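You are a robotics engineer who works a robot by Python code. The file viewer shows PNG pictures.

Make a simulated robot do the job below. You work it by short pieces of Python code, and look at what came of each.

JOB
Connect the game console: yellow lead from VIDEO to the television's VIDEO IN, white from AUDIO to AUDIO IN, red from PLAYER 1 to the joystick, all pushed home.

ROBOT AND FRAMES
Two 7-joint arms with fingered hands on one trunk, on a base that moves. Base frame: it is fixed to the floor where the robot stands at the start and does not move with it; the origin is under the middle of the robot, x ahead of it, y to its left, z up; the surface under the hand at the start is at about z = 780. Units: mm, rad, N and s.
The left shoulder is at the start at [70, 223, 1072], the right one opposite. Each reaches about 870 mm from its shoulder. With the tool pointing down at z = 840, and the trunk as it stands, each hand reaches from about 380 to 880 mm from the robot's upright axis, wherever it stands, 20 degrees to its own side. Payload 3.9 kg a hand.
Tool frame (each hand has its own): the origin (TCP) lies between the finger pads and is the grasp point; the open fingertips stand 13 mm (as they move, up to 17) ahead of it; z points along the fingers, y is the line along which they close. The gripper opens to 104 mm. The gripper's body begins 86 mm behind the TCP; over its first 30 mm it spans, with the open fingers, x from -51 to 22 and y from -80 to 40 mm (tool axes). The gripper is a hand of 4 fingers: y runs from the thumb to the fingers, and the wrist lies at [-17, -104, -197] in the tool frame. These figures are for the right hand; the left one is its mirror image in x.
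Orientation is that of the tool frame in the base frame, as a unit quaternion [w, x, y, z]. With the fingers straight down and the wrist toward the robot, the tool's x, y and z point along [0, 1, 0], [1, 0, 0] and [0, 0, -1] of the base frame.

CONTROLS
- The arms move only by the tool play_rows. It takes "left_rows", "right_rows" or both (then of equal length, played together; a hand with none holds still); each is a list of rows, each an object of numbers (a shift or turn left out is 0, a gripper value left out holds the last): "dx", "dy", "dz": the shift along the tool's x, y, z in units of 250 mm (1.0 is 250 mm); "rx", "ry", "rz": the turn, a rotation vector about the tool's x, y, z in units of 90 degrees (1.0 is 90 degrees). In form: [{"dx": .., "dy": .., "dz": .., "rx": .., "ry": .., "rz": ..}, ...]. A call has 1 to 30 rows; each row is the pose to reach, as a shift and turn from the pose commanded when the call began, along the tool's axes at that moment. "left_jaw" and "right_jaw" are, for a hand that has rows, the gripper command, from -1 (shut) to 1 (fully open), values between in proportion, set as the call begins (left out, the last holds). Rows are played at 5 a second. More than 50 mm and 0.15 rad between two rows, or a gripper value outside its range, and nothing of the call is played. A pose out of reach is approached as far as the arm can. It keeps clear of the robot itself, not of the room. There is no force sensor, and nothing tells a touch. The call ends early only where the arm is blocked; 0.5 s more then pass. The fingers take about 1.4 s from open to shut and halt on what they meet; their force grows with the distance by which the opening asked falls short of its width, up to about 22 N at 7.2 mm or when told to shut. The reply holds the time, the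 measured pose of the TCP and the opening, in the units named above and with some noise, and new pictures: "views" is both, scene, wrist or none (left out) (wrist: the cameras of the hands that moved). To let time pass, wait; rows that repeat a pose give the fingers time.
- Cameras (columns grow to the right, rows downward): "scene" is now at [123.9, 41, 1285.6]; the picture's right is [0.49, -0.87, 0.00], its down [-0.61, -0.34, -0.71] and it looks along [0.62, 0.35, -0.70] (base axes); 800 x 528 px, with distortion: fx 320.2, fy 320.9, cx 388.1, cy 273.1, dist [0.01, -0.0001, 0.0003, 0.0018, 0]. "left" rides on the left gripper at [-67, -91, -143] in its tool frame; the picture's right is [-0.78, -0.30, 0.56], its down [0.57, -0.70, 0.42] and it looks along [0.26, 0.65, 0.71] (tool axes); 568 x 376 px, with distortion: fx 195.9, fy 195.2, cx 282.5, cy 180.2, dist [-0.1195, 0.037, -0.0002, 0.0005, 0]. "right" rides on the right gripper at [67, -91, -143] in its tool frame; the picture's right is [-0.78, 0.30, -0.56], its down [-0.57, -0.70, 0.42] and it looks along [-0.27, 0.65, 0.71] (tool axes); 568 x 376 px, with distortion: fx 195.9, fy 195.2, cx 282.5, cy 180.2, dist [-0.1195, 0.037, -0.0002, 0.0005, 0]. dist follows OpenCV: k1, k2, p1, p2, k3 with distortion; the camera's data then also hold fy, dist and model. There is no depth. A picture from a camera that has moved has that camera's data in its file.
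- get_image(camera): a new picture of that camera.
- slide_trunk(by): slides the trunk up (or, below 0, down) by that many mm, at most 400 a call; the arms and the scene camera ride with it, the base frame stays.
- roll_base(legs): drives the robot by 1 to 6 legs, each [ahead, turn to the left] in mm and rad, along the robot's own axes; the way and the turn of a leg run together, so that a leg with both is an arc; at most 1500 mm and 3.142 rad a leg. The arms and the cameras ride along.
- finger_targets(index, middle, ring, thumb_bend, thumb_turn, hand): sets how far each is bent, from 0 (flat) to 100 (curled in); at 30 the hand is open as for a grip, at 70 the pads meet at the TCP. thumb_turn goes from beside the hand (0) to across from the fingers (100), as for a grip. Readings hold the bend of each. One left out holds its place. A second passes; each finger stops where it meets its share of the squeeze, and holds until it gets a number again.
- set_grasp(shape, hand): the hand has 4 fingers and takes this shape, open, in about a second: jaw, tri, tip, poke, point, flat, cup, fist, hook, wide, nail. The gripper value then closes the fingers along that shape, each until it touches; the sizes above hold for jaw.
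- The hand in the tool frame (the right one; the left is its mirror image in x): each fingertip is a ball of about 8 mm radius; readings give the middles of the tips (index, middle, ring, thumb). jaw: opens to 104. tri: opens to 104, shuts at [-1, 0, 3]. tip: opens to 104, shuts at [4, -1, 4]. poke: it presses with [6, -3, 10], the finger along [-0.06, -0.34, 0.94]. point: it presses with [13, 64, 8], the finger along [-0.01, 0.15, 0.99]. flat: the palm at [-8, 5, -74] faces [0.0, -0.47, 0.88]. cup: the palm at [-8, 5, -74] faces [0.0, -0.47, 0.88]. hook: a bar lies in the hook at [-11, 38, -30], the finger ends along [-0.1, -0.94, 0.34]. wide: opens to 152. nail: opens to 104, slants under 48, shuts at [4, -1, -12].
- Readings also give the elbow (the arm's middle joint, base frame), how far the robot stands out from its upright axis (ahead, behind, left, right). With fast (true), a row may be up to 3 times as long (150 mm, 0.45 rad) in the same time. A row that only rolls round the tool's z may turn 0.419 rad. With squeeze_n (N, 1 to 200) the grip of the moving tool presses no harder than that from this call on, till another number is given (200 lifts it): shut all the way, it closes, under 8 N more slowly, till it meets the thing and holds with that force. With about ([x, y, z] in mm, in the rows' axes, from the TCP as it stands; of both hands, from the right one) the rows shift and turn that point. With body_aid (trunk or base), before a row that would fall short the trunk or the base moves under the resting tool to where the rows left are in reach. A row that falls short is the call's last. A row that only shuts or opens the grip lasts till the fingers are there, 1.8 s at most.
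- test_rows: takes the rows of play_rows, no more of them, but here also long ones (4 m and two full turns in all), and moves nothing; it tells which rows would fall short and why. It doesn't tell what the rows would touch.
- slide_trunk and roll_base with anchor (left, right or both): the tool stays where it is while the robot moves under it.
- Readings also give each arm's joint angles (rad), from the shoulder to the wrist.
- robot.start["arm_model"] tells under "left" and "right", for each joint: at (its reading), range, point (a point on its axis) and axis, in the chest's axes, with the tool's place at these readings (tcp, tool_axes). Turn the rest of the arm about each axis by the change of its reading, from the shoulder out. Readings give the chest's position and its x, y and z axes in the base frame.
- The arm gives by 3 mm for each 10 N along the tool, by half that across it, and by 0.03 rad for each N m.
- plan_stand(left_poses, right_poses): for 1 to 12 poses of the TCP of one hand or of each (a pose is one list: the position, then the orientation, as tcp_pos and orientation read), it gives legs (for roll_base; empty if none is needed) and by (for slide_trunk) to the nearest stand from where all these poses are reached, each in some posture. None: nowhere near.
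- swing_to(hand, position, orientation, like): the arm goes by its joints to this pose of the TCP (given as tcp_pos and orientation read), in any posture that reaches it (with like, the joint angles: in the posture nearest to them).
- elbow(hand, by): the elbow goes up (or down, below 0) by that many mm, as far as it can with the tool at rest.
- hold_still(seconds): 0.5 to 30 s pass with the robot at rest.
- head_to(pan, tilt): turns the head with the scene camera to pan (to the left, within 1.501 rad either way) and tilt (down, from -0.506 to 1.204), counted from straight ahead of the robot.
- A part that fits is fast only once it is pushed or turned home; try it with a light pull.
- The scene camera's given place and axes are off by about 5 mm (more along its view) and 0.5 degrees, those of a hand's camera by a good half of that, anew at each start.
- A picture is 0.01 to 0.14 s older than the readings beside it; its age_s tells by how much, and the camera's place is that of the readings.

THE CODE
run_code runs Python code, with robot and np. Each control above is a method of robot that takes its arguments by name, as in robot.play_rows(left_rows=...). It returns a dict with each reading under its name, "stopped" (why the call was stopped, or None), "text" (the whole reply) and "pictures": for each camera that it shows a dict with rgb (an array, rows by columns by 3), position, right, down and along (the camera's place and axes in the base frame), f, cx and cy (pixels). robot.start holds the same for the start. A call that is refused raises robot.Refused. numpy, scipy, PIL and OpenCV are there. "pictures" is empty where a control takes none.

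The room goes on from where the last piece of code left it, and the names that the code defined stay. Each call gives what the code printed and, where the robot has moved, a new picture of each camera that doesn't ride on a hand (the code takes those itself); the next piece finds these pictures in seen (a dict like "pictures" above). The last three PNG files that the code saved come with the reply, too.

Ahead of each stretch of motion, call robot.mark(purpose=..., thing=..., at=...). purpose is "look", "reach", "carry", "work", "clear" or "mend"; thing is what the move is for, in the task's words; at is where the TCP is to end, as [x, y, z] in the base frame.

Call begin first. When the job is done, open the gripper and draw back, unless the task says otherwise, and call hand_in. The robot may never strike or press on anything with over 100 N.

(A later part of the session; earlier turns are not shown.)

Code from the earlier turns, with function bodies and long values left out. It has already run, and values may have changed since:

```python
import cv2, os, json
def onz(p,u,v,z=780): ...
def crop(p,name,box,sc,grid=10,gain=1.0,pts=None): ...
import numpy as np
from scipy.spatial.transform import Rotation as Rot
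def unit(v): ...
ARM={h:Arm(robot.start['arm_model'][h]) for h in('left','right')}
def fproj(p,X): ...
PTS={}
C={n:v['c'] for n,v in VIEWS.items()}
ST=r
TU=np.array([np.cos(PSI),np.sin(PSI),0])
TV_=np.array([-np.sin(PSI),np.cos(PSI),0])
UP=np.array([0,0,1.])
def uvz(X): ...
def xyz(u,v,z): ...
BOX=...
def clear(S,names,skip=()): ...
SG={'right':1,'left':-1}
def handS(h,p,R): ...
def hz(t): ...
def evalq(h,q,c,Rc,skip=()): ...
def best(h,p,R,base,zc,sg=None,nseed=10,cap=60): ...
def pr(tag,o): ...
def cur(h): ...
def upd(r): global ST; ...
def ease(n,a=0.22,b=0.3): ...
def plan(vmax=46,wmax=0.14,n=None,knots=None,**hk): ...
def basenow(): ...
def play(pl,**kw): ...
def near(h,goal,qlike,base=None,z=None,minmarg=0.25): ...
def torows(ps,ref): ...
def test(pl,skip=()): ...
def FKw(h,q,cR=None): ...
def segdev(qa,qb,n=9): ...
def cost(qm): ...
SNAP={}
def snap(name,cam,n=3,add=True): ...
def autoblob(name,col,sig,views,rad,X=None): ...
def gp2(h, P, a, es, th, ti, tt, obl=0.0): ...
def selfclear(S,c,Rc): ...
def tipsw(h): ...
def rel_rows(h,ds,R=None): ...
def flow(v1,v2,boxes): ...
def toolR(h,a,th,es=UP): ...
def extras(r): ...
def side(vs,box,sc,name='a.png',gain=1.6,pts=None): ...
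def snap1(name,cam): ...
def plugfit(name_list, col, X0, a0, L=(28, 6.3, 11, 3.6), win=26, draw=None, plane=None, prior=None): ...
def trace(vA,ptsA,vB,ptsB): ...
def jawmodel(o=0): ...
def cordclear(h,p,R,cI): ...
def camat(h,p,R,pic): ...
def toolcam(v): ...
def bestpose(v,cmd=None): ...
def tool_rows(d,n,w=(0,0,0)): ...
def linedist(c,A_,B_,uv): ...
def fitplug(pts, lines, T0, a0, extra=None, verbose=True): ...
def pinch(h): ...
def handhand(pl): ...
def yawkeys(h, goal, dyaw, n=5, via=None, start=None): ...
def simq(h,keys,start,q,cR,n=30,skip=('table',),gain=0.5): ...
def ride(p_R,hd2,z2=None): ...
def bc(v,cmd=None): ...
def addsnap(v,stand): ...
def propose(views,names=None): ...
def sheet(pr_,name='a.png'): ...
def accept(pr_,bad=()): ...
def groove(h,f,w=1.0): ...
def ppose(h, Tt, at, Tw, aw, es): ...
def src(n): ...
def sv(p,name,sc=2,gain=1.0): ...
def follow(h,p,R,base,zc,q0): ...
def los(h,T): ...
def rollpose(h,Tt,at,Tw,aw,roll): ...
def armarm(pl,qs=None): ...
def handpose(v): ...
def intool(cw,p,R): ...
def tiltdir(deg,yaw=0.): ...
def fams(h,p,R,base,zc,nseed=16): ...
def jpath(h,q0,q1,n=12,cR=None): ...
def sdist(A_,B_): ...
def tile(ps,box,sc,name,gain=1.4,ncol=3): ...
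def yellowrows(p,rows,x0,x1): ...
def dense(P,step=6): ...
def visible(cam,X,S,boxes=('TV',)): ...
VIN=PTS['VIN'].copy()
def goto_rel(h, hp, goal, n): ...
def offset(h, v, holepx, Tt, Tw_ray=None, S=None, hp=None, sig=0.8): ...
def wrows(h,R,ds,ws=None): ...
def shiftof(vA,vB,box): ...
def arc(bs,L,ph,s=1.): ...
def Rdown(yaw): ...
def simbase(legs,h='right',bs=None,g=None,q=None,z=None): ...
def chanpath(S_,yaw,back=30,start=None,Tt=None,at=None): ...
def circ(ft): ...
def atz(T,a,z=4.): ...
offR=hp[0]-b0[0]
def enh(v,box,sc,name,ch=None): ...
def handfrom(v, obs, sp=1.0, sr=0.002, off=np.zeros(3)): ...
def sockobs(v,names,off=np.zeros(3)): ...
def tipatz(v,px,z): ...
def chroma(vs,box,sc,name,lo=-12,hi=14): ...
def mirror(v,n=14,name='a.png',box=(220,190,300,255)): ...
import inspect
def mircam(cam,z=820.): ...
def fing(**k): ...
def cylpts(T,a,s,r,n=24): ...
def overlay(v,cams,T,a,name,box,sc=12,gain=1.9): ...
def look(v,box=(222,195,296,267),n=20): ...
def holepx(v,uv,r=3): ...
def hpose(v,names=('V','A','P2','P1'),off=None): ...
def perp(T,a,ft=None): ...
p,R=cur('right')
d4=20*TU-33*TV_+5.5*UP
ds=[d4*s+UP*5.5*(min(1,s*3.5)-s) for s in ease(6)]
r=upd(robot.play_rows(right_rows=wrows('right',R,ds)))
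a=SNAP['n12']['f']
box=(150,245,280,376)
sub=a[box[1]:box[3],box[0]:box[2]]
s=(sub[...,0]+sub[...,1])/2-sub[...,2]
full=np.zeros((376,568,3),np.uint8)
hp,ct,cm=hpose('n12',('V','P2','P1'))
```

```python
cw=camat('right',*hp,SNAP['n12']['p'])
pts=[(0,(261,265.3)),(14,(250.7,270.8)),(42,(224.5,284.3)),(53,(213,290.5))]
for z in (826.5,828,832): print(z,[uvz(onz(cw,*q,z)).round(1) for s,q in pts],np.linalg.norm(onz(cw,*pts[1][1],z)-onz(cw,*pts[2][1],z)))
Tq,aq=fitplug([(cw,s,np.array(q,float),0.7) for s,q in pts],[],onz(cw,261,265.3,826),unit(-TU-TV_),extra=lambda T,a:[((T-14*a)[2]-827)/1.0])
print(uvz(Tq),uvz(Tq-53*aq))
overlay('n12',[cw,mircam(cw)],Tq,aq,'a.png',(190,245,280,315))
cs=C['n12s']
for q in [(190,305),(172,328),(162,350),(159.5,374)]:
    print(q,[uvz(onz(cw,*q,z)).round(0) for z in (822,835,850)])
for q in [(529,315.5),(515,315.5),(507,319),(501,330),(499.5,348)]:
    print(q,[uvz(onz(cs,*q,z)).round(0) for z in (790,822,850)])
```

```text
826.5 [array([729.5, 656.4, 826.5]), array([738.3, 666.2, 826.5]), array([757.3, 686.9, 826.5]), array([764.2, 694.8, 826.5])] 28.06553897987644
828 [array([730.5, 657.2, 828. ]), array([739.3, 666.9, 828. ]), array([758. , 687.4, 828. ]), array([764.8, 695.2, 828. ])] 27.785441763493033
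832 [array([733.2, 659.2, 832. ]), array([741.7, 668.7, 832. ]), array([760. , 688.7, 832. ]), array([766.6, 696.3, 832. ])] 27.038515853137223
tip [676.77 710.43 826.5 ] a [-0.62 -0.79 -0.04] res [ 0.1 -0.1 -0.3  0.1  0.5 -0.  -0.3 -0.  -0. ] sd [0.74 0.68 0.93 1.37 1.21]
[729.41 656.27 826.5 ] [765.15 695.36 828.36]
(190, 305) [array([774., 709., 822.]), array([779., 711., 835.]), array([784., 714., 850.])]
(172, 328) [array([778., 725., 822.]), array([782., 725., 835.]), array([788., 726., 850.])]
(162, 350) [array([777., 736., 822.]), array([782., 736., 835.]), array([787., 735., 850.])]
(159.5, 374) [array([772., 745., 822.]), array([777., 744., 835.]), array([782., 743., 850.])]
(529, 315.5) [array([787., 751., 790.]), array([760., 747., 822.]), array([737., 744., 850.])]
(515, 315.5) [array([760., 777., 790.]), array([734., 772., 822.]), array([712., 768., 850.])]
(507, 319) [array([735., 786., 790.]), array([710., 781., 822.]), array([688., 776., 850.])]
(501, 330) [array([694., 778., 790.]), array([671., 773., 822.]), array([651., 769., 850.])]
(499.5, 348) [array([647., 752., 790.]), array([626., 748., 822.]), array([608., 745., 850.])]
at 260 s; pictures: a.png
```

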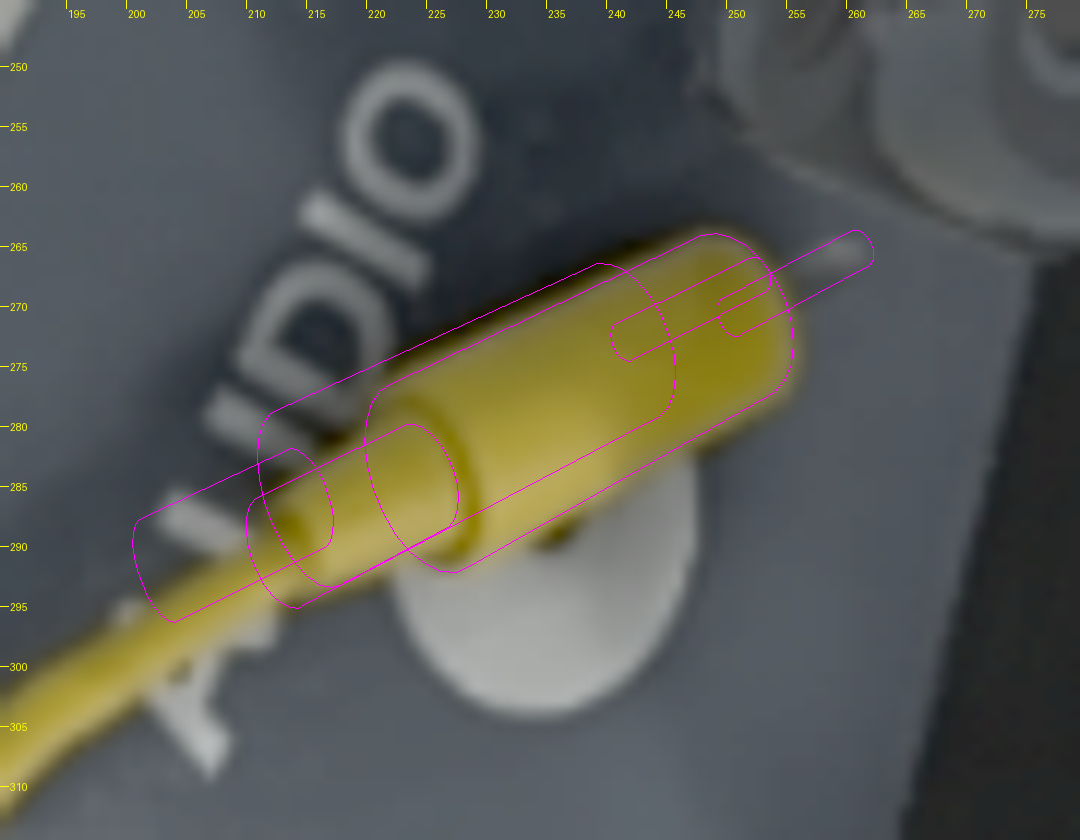

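```python
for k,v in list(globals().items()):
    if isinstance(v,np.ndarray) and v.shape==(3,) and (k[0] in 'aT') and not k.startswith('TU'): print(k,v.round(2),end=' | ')
print()
for k,s in SNAP.items():
    st=s['st']
    if s['cam']!='scene' and st.get('time',0)>60:
        h=s['cam'];print(k,h[0],st['time'],np.round(st[h+'_tcp_pos']).astype(int),st.get(h+'_shape'),st[h+'_width'],st.get(h+'_fingertips')[0],st.get(h+'_fingertips')[1],st.get(h+'_fingertips')[3])
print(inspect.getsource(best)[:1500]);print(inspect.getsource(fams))
```

```text
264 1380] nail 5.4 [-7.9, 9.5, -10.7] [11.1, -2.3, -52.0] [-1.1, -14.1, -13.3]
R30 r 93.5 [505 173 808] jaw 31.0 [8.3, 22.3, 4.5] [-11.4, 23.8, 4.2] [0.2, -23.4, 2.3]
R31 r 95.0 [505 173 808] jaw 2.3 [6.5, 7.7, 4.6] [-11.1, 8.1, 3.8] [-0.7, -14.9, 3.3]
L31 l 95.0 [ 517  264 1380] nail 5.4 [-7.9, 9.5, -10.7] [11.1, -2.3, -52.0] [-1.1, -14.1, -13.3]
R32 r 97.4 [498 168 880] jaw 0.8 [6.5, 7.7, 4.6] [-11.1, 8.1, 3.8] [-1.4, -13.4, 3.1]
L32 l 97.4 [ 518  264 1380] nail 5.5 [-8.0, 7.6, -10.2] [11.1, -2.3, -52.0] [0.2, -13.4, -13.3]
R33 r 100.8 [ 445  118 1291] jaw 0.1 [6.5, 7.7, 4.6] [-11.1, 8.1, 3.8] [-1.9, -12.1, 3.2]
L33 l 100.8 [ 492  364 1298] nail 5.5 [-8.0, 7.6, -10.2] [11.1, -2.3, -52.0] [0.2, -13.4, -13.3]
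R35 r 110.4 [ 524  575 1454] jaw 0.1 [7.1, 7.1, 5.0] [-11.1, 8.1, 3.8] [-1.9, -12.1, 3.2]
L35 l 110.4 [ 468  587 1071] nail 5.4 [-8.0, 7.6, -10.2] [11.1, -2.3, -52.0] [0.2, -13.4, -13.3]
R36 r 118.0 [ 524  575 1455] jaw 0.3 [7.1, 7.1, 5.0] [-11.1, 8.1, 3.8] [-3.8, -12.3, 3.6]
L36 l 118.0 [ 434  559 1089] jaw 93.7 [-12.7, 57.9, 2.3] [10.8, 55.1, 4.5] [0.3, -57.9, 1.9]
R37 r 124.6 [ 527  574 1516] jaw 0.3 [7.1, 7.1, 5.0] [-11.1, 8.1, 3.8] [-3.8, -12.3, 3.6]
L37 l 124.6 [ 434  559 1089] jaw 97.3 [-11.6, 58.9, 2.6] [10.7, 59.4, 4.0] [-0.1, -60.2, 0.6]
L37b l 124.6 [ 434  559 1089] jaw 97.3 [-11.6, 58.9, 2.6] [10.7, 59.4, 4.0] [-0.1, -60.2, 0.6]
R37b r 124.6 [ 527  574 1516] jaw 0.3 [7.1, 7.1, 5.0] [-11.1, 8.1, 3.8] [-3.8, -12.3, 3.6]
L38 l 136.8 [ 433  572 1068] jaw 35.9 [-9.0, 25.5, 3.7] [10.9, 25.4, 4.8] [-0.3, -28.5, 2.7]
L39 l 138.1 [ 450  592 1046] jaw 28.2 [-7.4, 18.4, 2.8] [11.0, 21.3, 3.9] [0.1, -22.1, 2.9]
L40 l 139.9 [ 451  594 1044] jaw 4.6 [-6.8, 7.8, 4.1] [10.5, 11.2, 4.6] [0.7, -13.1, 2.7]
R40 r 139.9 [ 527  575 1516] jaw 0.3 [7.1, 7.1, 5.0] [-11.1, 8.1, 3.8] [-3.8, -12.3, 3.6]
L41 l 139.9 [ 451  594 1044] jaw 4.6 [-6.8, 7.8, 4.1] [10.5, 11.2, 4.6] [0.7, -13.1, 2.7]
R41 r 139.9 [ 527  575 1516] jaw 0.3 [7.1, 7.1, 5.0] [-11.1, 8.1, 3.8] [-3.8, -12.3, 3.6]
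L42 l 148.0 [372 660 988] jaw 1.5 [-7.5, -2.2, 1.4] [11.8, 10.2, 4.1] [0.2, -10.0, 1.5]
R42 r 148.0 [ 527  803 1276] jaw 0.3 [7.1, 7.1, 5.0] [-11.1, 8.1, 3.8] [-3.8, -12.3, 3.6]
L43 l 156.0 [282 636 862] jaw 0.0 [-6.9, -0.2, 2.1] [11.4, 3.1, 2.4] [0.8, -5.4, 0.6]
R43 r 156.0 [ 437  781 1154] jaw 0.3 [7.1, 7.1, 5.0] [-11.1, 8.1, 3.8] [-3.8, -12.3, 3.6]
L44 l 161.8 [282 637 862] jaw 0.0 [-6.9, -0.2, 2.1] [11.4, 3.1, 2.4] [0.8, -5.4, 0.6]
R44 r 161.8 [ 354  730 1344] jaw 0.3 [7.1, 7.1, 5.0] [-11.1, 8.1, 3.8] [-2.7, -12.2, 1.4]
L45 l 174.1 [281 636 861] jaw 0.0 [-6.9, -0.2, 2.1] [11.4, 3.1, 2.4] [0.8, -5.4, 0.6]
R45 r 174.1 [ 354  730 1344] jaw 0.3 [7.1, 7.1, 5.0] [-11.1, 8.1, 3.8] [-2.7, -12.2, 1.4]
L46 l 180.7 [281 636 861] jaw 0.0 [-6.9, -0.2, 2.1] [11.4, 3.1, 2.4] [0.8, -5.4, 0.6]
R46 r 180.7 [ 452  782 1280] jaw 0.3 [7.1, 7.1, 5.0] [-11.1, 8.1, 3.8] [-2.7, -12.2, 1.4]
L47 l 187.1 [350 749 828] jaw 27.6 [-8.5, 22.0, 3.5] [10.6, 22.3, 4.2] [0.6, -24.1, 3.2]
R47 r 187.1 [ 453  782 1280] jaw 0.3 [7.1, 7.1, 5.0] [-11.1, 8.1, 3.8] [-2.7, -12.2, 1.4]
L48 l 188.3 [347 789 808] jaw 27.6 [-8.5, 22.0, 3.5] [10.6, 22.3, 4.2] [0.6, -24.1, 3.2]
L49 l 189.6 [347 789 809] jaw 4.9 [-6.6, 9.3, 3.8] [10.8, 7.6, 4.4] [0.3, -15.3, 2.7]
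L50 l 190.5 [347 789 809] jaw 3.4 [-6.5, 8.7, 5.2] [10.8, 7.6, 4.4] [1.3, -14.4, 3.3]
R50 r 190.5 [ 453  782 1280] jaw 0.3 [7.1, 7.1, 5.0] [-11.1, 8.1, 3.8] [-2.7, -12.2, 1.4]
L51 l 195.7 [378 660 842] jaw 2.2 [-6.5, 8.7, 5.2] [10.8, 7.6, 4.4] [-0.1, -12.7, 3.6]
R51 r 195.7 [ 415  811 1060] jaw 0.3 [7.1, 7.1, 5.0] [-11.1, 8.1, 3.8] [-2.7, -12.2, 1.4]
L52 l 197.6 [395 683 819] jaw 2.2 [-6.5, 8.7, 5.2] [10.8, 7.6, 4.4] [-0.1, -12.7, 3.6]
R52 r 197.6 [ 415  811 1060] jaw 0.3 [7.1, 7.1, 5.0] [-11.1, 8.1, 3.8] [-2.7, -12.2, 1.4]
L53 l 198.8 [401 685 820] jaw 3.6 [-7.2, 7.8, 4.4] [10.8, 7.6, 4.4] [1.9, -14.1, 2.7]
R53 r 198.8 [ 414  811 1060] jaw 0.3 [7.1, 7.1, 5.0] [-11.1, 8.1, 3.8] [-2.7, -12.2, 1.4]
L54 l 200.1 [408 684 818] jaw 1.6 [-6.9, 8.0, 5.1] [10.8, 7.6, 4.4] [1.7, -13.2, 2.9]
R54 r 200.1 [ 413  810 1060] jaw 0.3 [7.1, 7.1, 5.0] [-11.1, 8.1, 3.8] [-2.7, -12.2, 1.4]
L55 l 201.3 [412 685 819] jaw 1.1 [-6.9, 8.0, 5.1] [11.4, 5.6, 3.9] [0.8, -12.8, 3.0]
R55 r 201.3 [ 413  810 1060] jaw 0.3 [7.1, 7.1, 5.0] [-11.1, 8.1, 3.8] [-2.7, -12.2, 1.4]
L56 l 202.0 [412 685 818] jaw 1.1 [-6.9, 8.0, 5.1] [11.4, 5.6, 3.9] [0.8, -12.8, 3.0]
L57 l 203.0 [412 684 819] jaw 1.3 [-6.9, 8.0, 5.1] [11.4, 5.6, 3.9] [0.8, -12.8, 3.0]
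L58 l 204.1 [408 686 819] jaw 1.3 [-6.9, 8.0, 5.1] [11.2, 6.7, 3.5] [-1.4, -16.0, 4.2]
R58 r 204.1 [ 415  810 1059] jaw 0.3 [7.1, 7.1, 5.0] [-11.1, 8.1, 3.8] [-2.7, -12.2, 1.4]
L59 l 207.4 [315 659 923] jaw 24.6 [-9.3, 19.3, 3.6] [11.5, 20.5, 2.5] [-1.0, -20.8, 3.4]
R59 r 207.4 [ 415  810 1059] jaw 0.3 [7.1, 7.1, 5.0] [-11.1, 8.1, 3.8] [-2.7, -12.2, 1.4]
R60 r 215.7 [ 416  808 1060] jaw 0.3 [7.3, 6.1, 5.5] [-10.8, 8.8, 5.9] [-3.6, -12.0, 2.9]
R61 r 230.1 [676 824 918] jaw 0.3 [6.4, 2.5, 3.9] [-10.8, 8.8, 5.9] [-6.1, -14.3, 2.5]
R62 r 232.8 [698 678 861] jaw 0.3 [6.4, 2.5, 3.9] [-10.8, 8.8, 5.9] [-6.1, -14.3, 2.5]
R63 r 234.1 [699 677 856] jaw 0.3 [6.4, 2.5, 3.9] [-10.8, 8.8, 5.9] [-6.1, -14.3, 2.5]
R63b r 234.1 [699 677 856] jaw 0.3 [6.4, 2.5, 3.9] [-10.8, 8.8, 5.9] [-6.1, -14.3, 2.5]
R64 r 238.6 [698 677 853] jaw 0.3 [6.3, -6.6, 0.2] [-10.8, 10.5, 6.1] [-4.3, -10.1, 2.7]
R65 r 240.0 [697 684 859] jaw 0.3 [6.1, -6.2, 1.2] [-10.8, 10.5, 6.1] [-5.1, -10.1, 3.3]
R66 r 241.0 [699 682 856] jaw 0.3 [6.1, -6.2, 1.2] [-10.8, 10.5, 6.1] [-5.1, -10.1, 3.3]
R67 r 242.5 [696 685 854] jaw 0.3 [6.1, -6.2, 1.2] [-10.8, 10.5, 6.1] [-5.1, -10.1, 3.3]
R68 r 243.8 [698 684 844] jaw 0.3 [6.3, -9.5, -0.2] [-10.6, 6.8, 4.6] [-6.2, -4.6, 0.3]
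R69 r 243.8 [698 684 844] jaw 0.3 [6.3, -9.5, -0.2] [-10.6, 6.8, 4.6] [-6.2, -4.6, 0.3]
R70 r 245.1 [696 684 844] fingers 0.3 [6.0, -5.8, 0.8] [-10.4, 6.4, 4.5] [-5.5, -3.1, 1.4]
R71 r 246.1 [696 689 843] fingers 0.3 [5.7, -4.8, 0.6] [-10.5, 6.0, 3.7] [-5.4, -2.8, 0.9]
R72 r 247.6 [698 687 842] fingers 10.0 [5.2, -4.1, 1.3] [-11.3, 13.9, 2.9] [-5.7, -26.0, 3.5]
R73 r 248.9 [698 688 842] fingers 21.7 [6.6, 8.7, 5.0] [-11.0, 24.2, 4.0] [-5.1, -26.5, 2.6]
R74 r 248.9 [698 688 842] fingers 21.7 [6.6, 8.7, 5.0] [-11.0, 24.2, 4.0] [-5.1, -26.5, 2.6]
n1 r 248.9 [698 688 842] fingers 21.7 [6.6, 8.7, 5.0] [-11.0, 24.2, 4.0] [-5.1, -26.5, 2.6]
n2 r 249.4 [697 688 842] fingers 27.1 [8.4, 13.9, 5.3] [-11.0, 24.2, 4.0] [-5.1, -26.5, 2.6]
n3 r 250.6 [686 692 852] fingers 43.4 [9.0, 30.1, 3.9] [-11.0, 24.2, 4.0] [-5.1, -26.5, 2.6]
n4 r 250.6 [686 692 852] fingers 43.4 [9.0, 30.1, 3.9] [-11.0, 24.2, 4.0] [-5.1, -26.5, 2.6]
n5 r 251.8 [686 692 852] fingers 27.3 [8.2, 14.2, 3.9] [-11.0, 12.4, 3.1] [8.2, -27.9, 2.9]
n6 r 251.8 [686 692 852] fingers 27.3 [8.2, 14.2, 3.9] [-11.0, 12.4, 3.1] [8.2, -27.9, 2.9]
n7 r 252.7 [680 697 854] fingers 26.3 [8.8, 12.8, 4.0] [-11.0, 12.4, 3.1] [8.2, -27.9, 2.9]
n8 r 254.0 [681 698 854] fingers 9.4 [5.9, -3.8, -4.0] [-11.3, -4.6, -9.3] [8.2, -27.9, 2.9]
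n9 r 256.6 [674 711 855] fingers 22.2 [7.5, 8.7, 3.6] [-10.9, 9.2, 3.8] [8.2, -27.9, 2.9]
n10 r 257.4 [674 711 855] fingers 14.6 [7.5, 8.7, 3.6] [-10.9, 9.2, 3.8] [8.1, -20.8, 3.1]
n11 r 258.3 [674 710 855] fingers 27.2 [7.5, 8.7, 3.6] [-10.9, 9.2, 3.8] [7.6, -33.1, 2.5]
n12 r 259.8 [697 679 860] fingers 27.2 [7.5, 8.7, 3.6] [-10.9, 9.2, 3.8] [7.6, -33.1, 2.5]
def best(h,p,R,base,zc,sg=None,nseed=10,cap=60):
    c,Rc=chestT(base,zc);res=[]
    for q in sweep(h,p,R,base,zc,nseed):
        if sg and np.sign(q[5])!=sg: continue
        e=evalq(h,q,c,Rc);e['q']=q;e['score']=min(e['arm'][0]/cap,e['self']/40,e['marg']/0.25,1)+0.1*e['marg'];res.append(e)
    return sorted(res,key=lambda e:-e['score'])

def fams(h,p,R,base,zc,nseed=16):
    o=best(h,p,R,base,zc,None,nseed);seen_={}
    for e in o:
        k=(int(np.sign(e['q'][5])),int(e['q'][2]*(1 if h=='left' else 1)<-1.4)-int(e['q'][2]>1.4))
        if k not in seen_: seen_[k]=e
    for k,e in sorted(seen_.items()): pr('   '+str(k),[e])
at 260 s; pictures: none, as the robot has not moved
```

```python
BOX['gbrick']=((719,763,700),(807,797,803))
def Rtilt(yaw,tx,ty):
    # fingers down with y at yaw (deg); then lean the hand's back toward tool +x by tx, toward tool -y by ty (deg)
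    R=Rdown(np.radians(yaw));return R@Rot.from_rotvec(np.radians([-ty,-tx,0])).as_matrix()
R0=Rtilt(270,8,8);print((R0.T@UP).round(2))
HS,HN=jawmodel(10)
c,Rc=basenow();q0=np.array(ST['right_joint angles'])
for X in (xyz(748,758,821),xyz(735,768,821)):
  for yaw in (240,250,260):
    for tx in (-10,0):
        for ty in (-10,0):
            R=Rtilt(yaw,tx,ty);p=X-R@np.array([0,0,1.])
            q,ok=ARM['right'].ik(Rc.T@(p-c),Rc.T@R,q0,80);e=evalq('right',q,c,Rc)
            print(uvz(X)[:2].round(),yaw,tx,ty,ok,clear(handS('right',p,R),HN),clear(handS('right',p,R),HN,('gbrick','cons','joy','table')),e['arm'],e['marg'],e['j'],q.round(2))
```

```text
[-0.14  0.14 -0.98]
[748. 758.] 240 -10 -10 True (3.0, 'cons', 'index') (12.9, 'TV', 'ring') (39.2, 'TV', 'fore') 0.62 6 [ 0.96  0.96 -1.64  0.69 -1.39  1.39 -0.02]
[748. 758.] 240 -10 0 False (6.4, 'cons', 'index') (19.0, 'TV', 'ring') (43.4, 'TV', 'fore') 0.03 4 [ 0.96  0.6  -1.74  0.06 -1.3   1.62 -0.3 ]
[748. 758.] 240 0 -10 True (1.6, 'cons', 'index') (10.7, 'wall', 'cam') (39.7, 'TV', 'fore') 0.56 4 [ 0.92  0.96 -1.59  0.6  -1.27  1.42 -0.24]
[748. 758.] 240 0 0 False (-3.1, 'wall', 'cam') (-3.1, 'wall', 'cam') (11.2, 'TV', 'fore') 0.03 3 [ 0.92  0.61 -2.54  0.06 -0.37  1.68 -0.49]
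[748. 758.] 250 -10 -10 True (2.1, 'cons', 'index') (5.9, 'TV', 'ring') (37.6, 'TV', 'fore') 0.66 6 [ 0.97  1.   -1.66  0.79 -1.47  1.35 -0.1 ]
[748. 758.] 250 -10 0 True (5.6, 'cons', 'index') (15.7, 'TV', 'ring') (46.0, 'TV', 'fore') 0.39 4 [ 0.98  0.77 -1.69  0.42 -1.45  1.54 -0.26]
[748. 758.] 250 0 -10 True (0.9, 'cons', 'index') (13.7, 'TV', 'palm') (38.8, 'TV', 'fore') 0.62 6 [ 0.93  0.99 -1.61  0.67 -1.34  1.39 -0.33]
[748. 758.] 250 0 0 True (4.6, 'cons', 'index') (7.0, 'wall', 'cam') (41.0, 'TV', 'fore') 0.06 4 [ 0.95  0.65 -1.66  0.1  -1.34  1.62 -0.56]
[748. 758.] 260 -10 -10 True (2.0, 'cons', 'index') (3.5, 'TV', 'palm') (36.2, 'TV', 'fore') 0.71 6 [ 0.99  1.04 -1.68  0.89 -1.55  1.3  -0.18]
[748. 758.] 260 -10 0 True (5.7, 'cons', 'index') (12.7, 'TV', 'ring') (47.7, 'TV', 'fore') 0.53 6 [ 1.    0.86 -1.71  0.61 -1.54  1.48 -0.28]
[748. 758.] 260 0 -10 True (0.9, 'cons', 'index') (14.5, 'TV', 'palm') (37.9, 'TV', 'fore') 0.65 6 [ 0.95  1.02 -1.63  0.75 -1.41  1.35 -0.43]
[748. 758.] 260 0 0 True (4.7, 'cons', 'index') (20.2, 'wall', 'cam') (45.1, 'TV', 'fore') 0.37 4 [ 0.97  0.79 -1.68  0.41 -1.43  1.54 -0.54]
[735. 768.] 240 -10 -10 True (-1.1, 'joy', 'ring') (10.9, 'TV', 'mid') (43.3, 'TV', 'fore') 0.61 6 [ 0.97  0.95 -1.64  0.72 -1.4   1.39  0.02]
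[735. 768.] 240 -10 0 True (0.7, 'joy', 'ring') (20.1, 'TV', 'mid') (49.3, 'TV', 'fore') 0.16 4 [ 0.97  0.65 -1.67  0.2  -1.37  1.62 -0.22]
[735. 768.] 240 0 -10 True (1.0, 'joy', 'ring') (15.2, 'TV', 'ring') (40.4, 'TV', 'fore') 0.59 6 [ 0.93  0.96 -1.59  0.64 -1.27  1.42 -0.19]
[735. 768.] 240 0 0 False (2.6, 'joy', 'ring') (9.9, 'wall', 'cam') (37.8, 'TV', 'fore') 0.03 3 [ 0.98  0.63 -2.54  0.09 -0.39  1.63 -0.44]
[735. 768.] 250 -10 -10 True (4.0, 'joy', 'ring') (10.1, 'TV', 'ring') (42.4, 'TV', 'fore') 0.65 6 [ 0.98  0.99 -1.66  0.82 -1.48  1.35 -0.06]
[735. 768.] 250 -10 0 True (3.9, 'joy', 'ring') (14.8, 'TV', 'ring') (50.8, 'TV', 'fore') 0.43 4 [ 0.99  0.77 -1.69  0.46 -1.46  1.55 -0.21]
[735. 768.] 250 0 -10 True (3.9, 'joy', 'ring') (9.1, 'TV', 'ring') (40.4, 'TV', 'fore') 0.62 6 [ 0.94  0.99 -1.61  0.71 -1.35  1.39 -0.29]
[735. 768.] 250 0 0 True (5.2, 'joy', 'ring') (15.5, 'TV', 'ring') (46.3, 'TV', 'fore') 0.21 4 [ 0.96  0.71 -1.66  0.25 -1.35  1.61 -0.46]
[735. 768.] 260 -10 -10 True (1.6, 'TV', 'ring') (1.6, 'TV', 'ring') (40.8, 'TV', 'fore') 0.7 6 [ 1.    1.03 -1.68  0.91 -1.55  1.31 -0.14]
[735. 768.] 260 -10 0 True (7.0, 'gbrick', 'thumb') (10.3, 'TV', 'ring') (51.7, 'TV', 'fore') 0.52 6 [ 1.01  0.85 -1.71  0.64 -1.54  1.49 -0.24]
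[735. 768.] 260 0 -10 True (7.8, 'TV', 'ring') (7.8, 'TV', 'ring') (40.2, 'TV', 'fore') 0.65 6 [ 0.96  1.01 -1.63  0.78 -1.42  1.36 -0.38]
[735. 768.] 260 0 0 True (7.0, 'gbrick', 'thumb') (13.4, 'TV', 'ring') (49.5, 'TV', 'fore') 0.42 4 [ 0.98  0.8  -1.67  0.46 -1.43  1.55 -0.49]
at 260 s; pictures: none, as the robot has not moved
```

```python
Rc1=Rtilt(253,-4,-2);Xc=xyz(743,763,821)
HS,HN=jawmodel(8)
print(clear(handS('right',Xc,Rc1),HN),clear(handS('right',Xc,Rc1),HN,('gbrick','cons','joy','table')))
p,R=cur('right')
pl=plan(vmax=30,right=[(xyz(748,700,868),Rtilt(268,3,3)),(Xc-offR+32*UP,Rc1)]);ok=test(pl)
if ok:
    robot.mark(purpose='mend',thing='yellow lead, its cord',at=pl['right'][-1][0].tolist())
    play(pl,right_jaw=-0.55);print(ST['right_fingertips'],ST['right_shape'])
    snap('n13','right',8,add=False);sv(SNAP['n13']['p'],'a.png',2,1.6)
```

```text
(6.8, 'gbrick', 'thumb') (15.7, 'TV', 'ring')
right 8 rows hand (12.4, 'TV', 'palm', 5) arm (33.6, 'TV', 'fore', 0) marg (0.45, 6, 0) self 183.2 q [ 1.02  0.94 -1.65  0.66 -1.43  1.55 -0.29] elbow [ 535.  670. 1242.]
['every row is in reach']
right err [ 2.02 -2.12 -0.24] mrad [ 1.49  3.12 -4.84]
["right joints allow a turn about the tool's z of: [6.283, -4.538]"]
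[[8.4, 18.9, 3.9], [-11.2, 19.3, 3.8], [-30.2, 20.2, 0.5], [0.2, -19.3, 2.6]] jaw
at 262 s; pictures: scene, a.png
```

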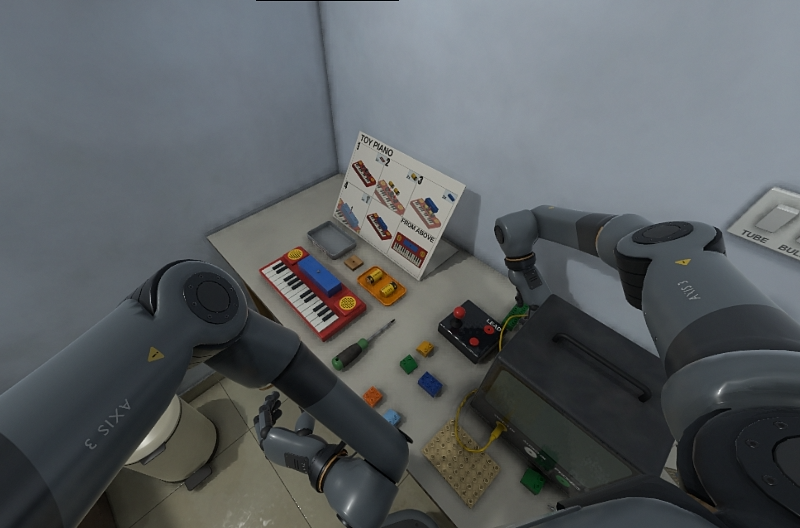

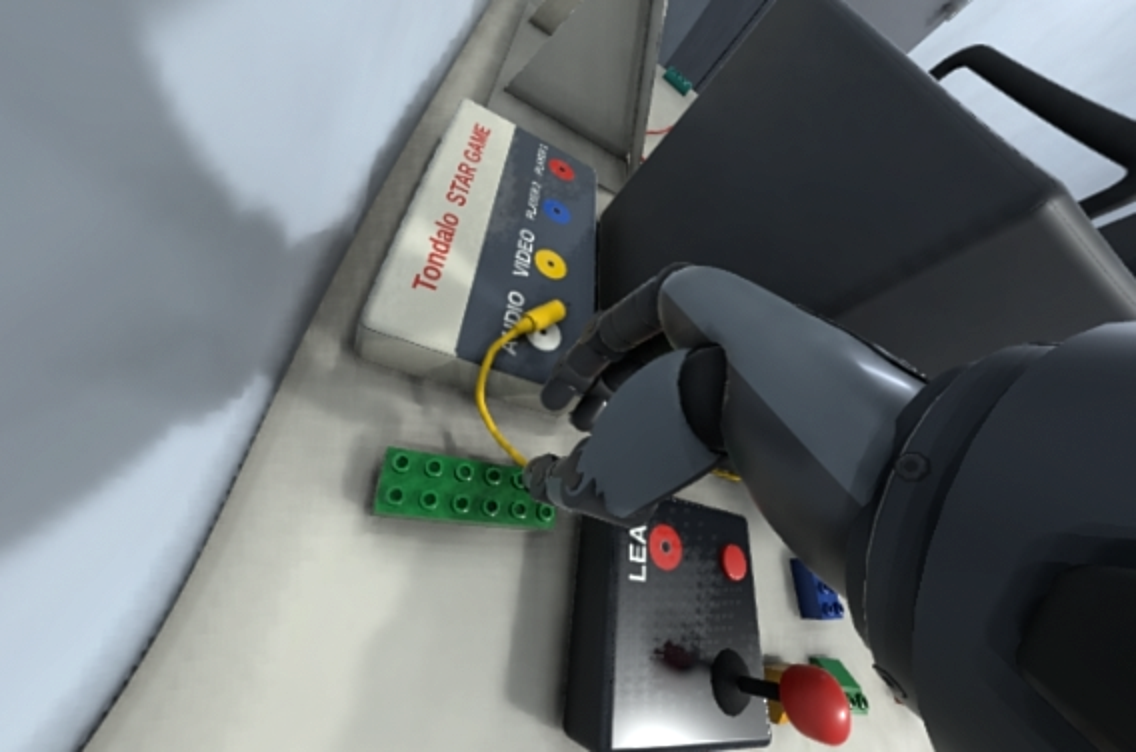

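```python
snap('n13s','scene',6,add=False)
crop(SNAP['n13']['p'],'a.png',(225,150,305,260),9,5,1.6)
crop(SNAP['n13s']['p'],'b.png',(480,280,550,370),10,5,1.5)
hp13,ct13,cm13=hpose('n13',('V','P2','P1','J'))
```

```text
V [275.  131.5] P2 [277.7 104.8] P1 [280.6  84.3] J [332.3 273.1] handfrom [-0.2  0.2  0.4] [0.  0.2 0.1] res [-0.3 -0.3  0.3  0.6 -0.1 -0.4  0.2  0.1]
at 262 s; pictures: a.png, b.png
```

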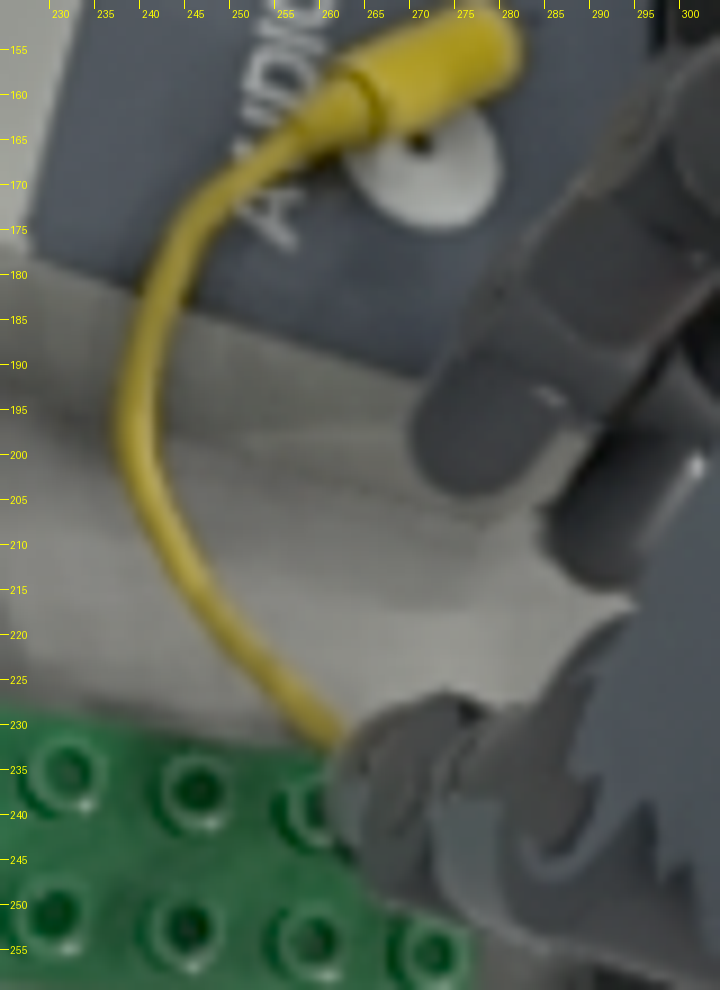

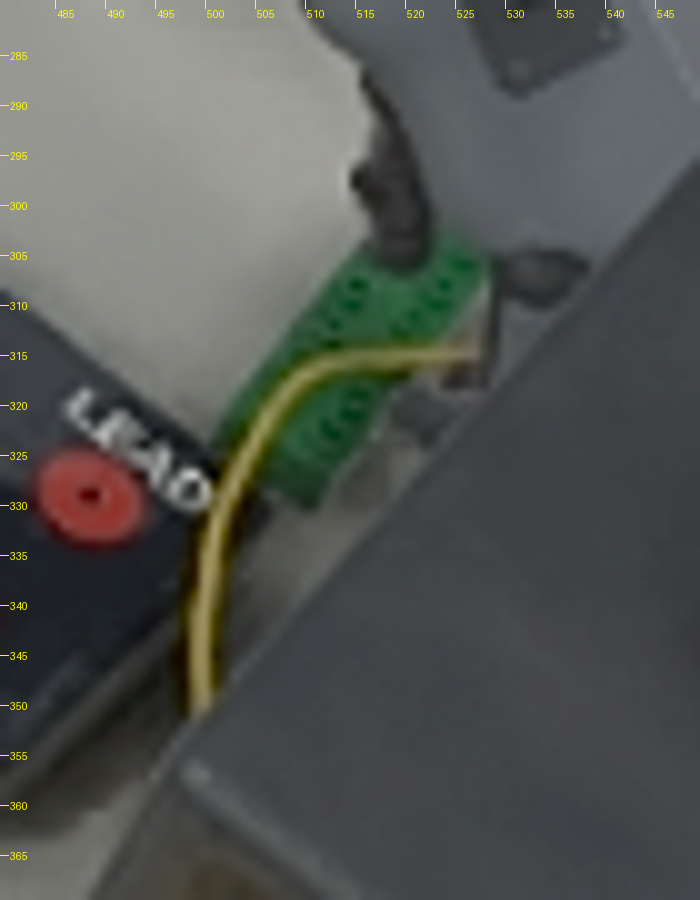

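```python
C['n13']=camat('right',*hp13,SNAP['n13']['p'])
cs=C['n13s'];dj=fproj(cs,PTS['J'])-np.array([488.5,329]);print(dj, fproj(cs,VIN))
sp=np.array([(533,315),(527,314.8),(520,315),(513,315.5),(508,318),(504,325),(501,332),(499.7,340)])+dj
tr=trace('n13',[(240,200),(245,213),(250,220.5),(255,226),(261,232)],'n13s',sp)
print(np.c_[uvz(tr[:,:3]),tr[:,3]].round(1))
cw=camat('right',*hp,SNAP['n12']['p']);C['n12']=cw
tr=trace('n12',[(190,305),(172,328),(162,350),(159.5,374)],'n13',[(255,166),(250,169.5),(245.5,174),(242,185),(239.7,195),(240,200),(245,213),(250,220.5),(255,226),(261,232)])
print(np.c_[uvz(tr[:,:3]),tr[:,3]].round(1))
print(uvz(hp13[0]),uvz(cur('right')[0]))
```

```text
[-0.54 -0.44] [500.12 424.73]
[[774.9 739.2 820.1   2.1]
 [766.4 750.7 817.5   0. ]
 [759.6 757.3 817.1   0. ]
 [753.5 762.  817.6   0.1]
 [746.5 767.1 818.7   0.1]]
[[694.7 673.5 607.9   0. ]
 [772.7 723.6 806.9   0.1]
 [777.8 735.6 823.8   0.6]
 [770.4 745.  818.3   0.1]]
[744.31 759.54 853.01] [743.83 760.84 853.1 ]
at 262 s; pictures: none, as the robot has not moved
```

```python
Rc1=Rtilt(249,-4,-3);Xc=xyz(744,768.6,819);g=(Xc-Rc1@np.array([-1,0,2.]),Rc1)
HS,HN=jawmodel(6)
print(clear(handS('right',*g),HN),clear(handS('right',*g),HN,('gbrick',)),clear(handS('right',*g),HN,('gbrick','cons','joy','table')))
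e=cur('right')[0]-hp13[0]
pl=plan(vmax=12,right=[(g[0]+e+14*UP,Rc1),(g[0]+e,Rc1)]);ok=test(pl)
if ok:
    robot.mark(purpose='mend',thing='yellow lead, its cord',at=pl['right'][-1][0].tolist())
    play(pl)
    snap('n14','right',8,add=False);snap('n14s','scene',4,add=False)
    hp14,ct14,cm14=hpose('n14',('V','P2','P1','J'))
    cord=np.array([xyz(*x) for x in [(759.6,757.3,817.1),(753.5,762,817.6),(746.5,767.1,818.7),(735,774,820)]])
    print(((cord-hp14[0])@hp14[1]).round(1))
    crop(SNAP['n14']['p'],'a.png',(225,150,335,270),8,5,1.6,pts=fproj(ct14,(cord-hp14[0])@hp14[1]))
```

```text
(7.1, 'gbrick', 'thumb') (12.1, 'joy', 'ring') (21.5, 'TV', 'ring')
right 4 rows hand (7.2, 'gbrick', 'thumb', 3) arm (47.1, 'TV', 'fore', 3) marg (0.36, 4, 3) self 165.4 q [ 0.96  0.78 -1.63  0.39 -1.4   1.53 -0.34] elbow [ 510.  692. 1207.]
['every row is in reach']
right err [-2.29 -0.06  1.55] mrad [-1.82 -1.13 -2.01]
["right joints allow a turn about the tool's z of: [0.175, -2.443]"]
V [280.3 107.5] P2 [280.8  80.4] P1 [281.2  59.6] J [352.8 255.4] handfrom [ 0.2  0.2 -0.5] [-0.3 -0.2 -0.6] res [-0.2 -0.3 -0.1  0.5  0.5 -0.2 -0.3  0.1]
[[19.2  5.4  5.3]
 [11.9  3.2  4.4]
 [ 3.6  0.9  2.8]
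 [-9.5 -1.5  0.7]]
at 264 s; pictures: scene, a.png
```

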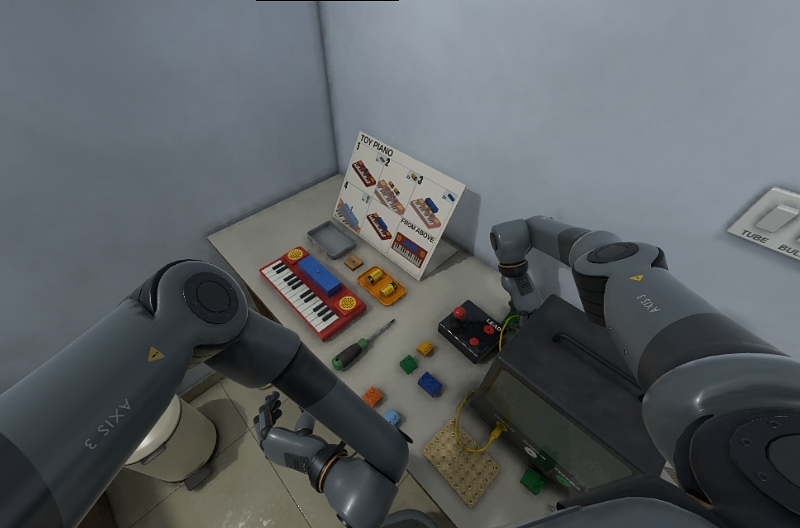

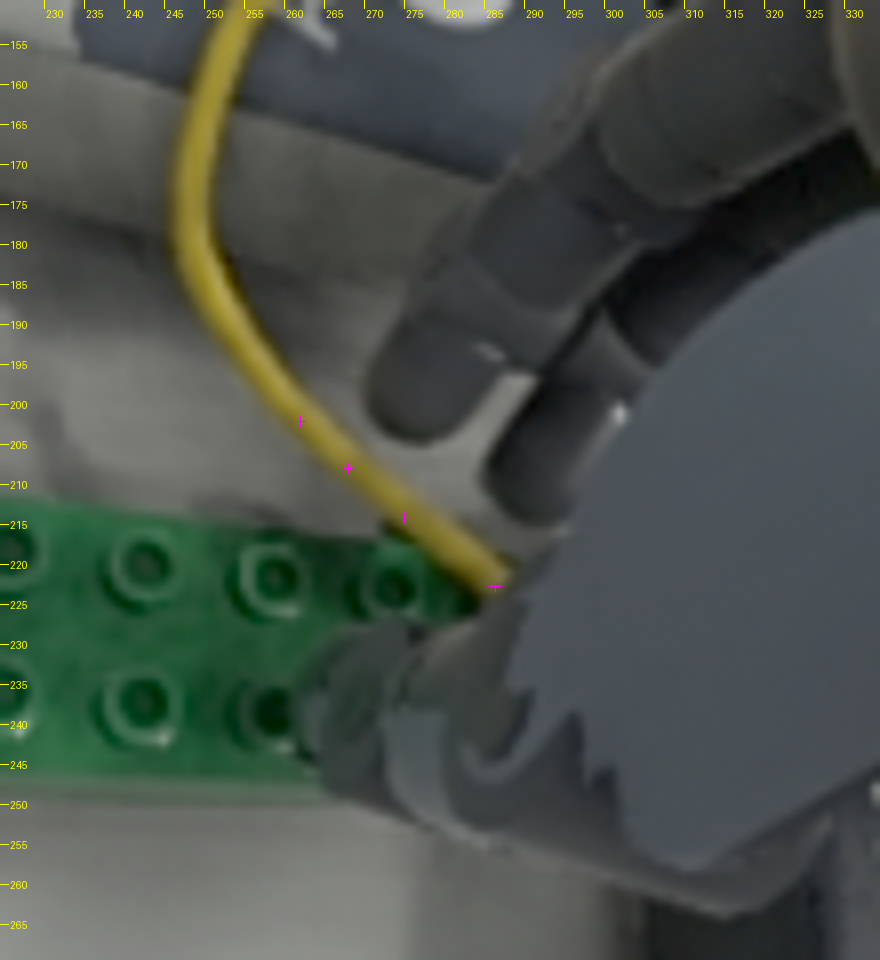

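```python
robot.mark(purpose='mend',thing='yellow lead, its cord',at=list(ST['right_tcp_pos']))
r=upd(robot.play_rows(right_rows=[{}],right_jaw=-1,squeeze_n=10));print(r['stopped'],r['right_fingertips'],r['right_width'])
snap('n15','right',6,add=False);crop(SNAP['n15']['p'],'a.png',(205,90,345,270),5,10,1.6)
HS,HN=jawmodel(0)
BSn=tuple(ST['robot x, y, heading']);zc=ST['chest position'][2]
c,Rc=basenow();qL=np.array(ST['left_joint angles']);print(cur('left')[1].T@np.array([TU,TV_,UP]).T)
def cordpose(h,X,t,roll,pitch,side):
    # t: cord direction toward the other hand; roll 0: fingers down; side +1: tool +x toward t
    t=unit(t);n=unit(-UP-t*(-UP@t));n=Rot.from_rotvec(t*np.radians(roll)).apply(n);z=np.cos(np.radians(pitch))*n+np.sin(np.radians(pitch))*t
    x=side*(np.cos(np.radians(pitch))*t-np.sin(np.radians(pitch))*n);R=np.array([x,np.cross(z,x),z]).T;return X-R@np.array([SG[h]*-1.,0,3]),R
X=xyz(500,850,1020)
for tyaw in (0,-30):
  for side_ in (1,-1):
    for roll in (-90,-45,0,45):
        for pitch in (25,45):
            p,R=cordpose('left',X,hz(np.radians(tyaw))+0.2*UP,roll,pitch,side_)
            o=follow('left',p,R,BSn,zc,qL)
            if o: pr((tyaw,side_,roll,pitch,round(Rot.from_matrix(cur('left')[1].T@R).magnitude(),1)),o)
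```

```text
None [[7.4, 1.5, 3.5], [-11.3, 5.1, 5.2], [-28.3, 1.3, 1.6], [-0.4, -11.6, 3.9]] 0.0
[[-0.3  -0.3  -0.91]
 [-0.86  0.5   0.12]
 [ 0.42  0.81 -0.41]]
(0, 1, -45, 25, 3.0) (235.9, 'table', 'fore') 89.5 0.42 2 [ 1.25  0.02 -1.95  0.55  0.33  1.52  0.45] [  53.  940. 1206.]
(0, 1, 0, 25, 2.6) (252.6, 'TV', 'fore') 133.1 0.8 2 [ 1.41  0.39 -1.66  1.31 -0.62  0.7   0.86] [ -11. 1007. 1284.]
(0, 1, 0, 45, 2.8) (248.6, 'TV', 'fore') 140.1 0.91 2 [ 1.19  0.51 -1.59  1.49 -0.48  0.46  0.36] [ -63. 1011. 1234.]
(0, 1, 45, 25, 2.2) (173.8, 'TV', 'fore') 117.5 0.62 2 [ 1.44  0.22 -1.42  1.51 -2.1   1.01  1.94] [  37.  983. 1286.]
(0, 1, 45, 45, 2.3) (182.4, 'TV', 'fore') 129.7 0.57 5 [ 1.54  0.37 -1.61  1.69 -2.29  0.63  2.04] [  10. 1003. 1321.]
(0, -1, -90, 25, 2.3) (275.0, 'table', 'fore') 104.9 0.29 3 [ 1.78  0.07 -2.27  0.98 -2.54 -0.98  0.84] [  84.  950. 1350.]
(0, -1, -90, 45, 2.1) (258.0, 'TV', 'fore') 120.6 0.43 5 [ 1.73  0.29 -2.11  1.32 -2.43 -0.57  0.79] [  36.  987. 1358.]
(0, -1, -45, 25, 1.6) (226.4, 'TV', 'fore') 48.7 0.27 3 [ 2.35 -0.03 -2.3   1.54 -2.59 -0.15  0.98] [ 115.  852. 1479.]
(0, -1, -45, 45, 1.5) (207.6, 'TV', 'fore') 140.0 0.55 5 [ 1.5   0.48 -1.65  1.69 -2.32  0.56 -0.12] [ -24. 1016. 1317.]
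(0, -1, 0, 25, 1.1) (143.3, 'TV', 'fore') 103.1 0.5 2 [ 1.78  0.1  -1.7   1.58 -2.33  1.31 -0.29] [  87.  946. 1365.]
(0, -1, 0, 45, 1.1) (137.9, 'TV', 'fore') 81.7 0.33 5 [ 1.99 -0.04 -1.95  1.68 -2.53  1.25  0.38] [ 118.  901. 1399.]
(0, -1, 45, 25, 1.0) (44.2, 'TV', 'fore') 56.2 0.03 2 [ 1.62 -0.37 -1.85  1.21 -2.8   1.96 -0.46] [ 146.  850. 1278.]
(-30, 1, 0, 25, 2.3) (272.5, 'TV', 'fore') 109.9 0.54 2 [ 1.44  0.14 -1.67  0.82 -0.52  1.3   0.39] [  53.  969. 1271.]
(-30, 1, 0, 45, 2.5) (279.4, 'TV', 'fore') 119.9 0.67 2 [ 1.36  0.27 -1.74  0.99 -0.25  1.16  0.  ] [  14.  989. 1255.]
(-30, 1, 45, 25, 2.0) (205.6, 'TV', 'fore') 130.4 0.77 2 [ 1.46  0.36 -1.52  1.5  -1.65  0.76  1.13] [   3. 1004. 1299.]
(-30, 1, 45, 45, 2.1) (225.8, 'TV', 'fore') 142.1 0.9 2 [ 1.37  0.49 -1.63  1.54 -1.23  0.44  0.44] [ -40. 1017. 1281.]
(-30, -1, -90, 45, 2.5) (264.5, 'table', 'fore') 95.5 0.22 5 [ 1.65 -0.08 -2.3   0.6  -2.64 -1.3   0.92] [ 102.  928. 1298.]
(-30, -1, -45, 25, 2.1) (256.0, 'TV', 'fore') 67.0 0.21 3 [ 2.19 -0.05 -2.36  1.23 -2.65 -0.58  0.52] [ 118.  880. 1441.]
(-30, -1, -45, 45, 1.9) (250.2, 'TV', 'fore') 98.4 0.37 3 [ 2.    0.2  -2.2   1.41 -2.47 -0.31  0.28] [  68.  948. 1424.]
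(-30, -1, 0, 25, 1.6) (187.0, 'TV', 'fore') 79.5 0.41 5 [ 2.14  0.13 -2.03  1.7  -2.46  0.64 -0.15] [  87.  912. 1456.]
(-30, -1, 45, 25, 1.4) (125.9, 'TV', 'fore') 50.4 0.08 2 [ 2.04 -0.32 -2.12  1.59 -2.72  1.6  -0.03] [ 155.  838. 1370.]
at 265 s; pictures: scene, a.png
```

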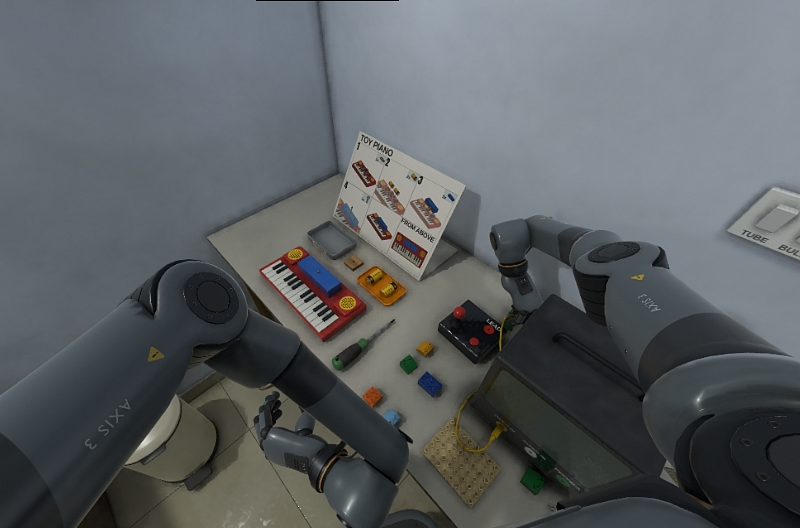

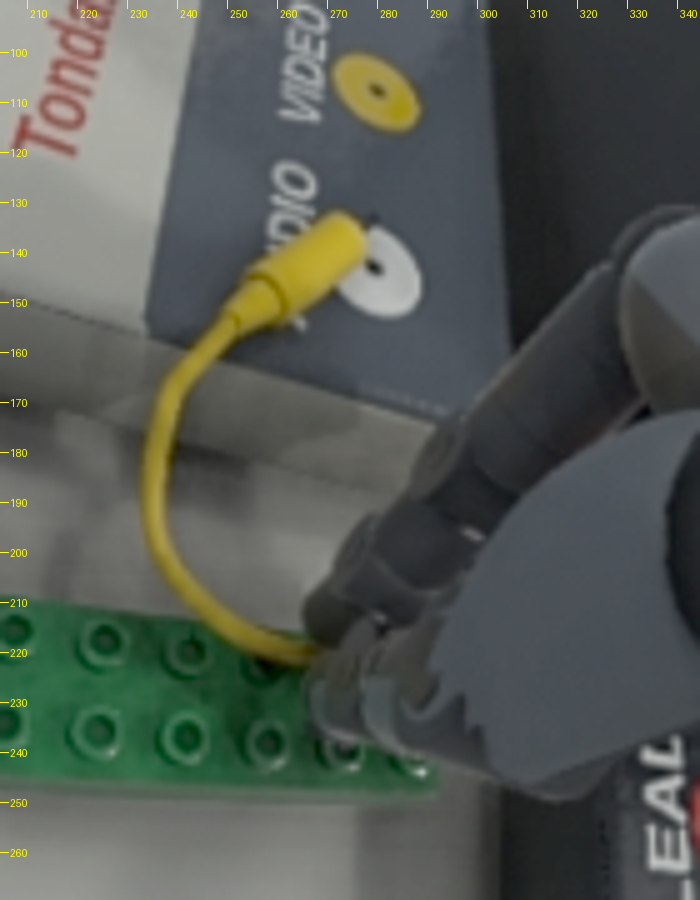

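```python
gR=(xyz(625,850,1070),Rtilt(262,14,-12))
pl=plan(vmax=34,wmax=0.1,right=[(xyz(738,784,885),Rtilt(252,-3,-5)),(xyz(700,818,1000),Rtilt(257,4,-10)),gR]);ok=test(pl)
if ok:
    robot.mark(purpose='mend',thing='yellow lead, its cord',at=gR[0].tolist())
    play(pl);print(ST['right_fingertips'])
    snap('n16','right',6,add=False);sv(SNAP['n16']['p'],'a.png',2,1.4)
    snap('n16s','scene',4,add=False);crop(SNAP['n16s']['p'],'b.png',(380,150,660,480),3,20,1.5)
```

```text
right 12 rows hand (17.4, 'joy', 'ring', 0) arm (57.0, 'TV', 'fore', 0) marg (0.22, 6, 10) self 172.2 q [ 1.29  1.3  -1.46  1.3  -1.23  1.79 -0.21] elbow [ 564.  620. 1350.]
['every row is in reach']
right err [-0.26 -0.76  0.7 ] mrad [2.43 5.17 2.09]
["right joints allow a turn about the tool's z of: [3.142, -2.443]"]
[[7.4, 1.5, 3.5], [-10.6, 3.4, 5.4], [-28.3, 1.3, 1.6], [-0.8, -9.9, 3.8]]
at 268 s; pictures: scene, a.png, b.png
```

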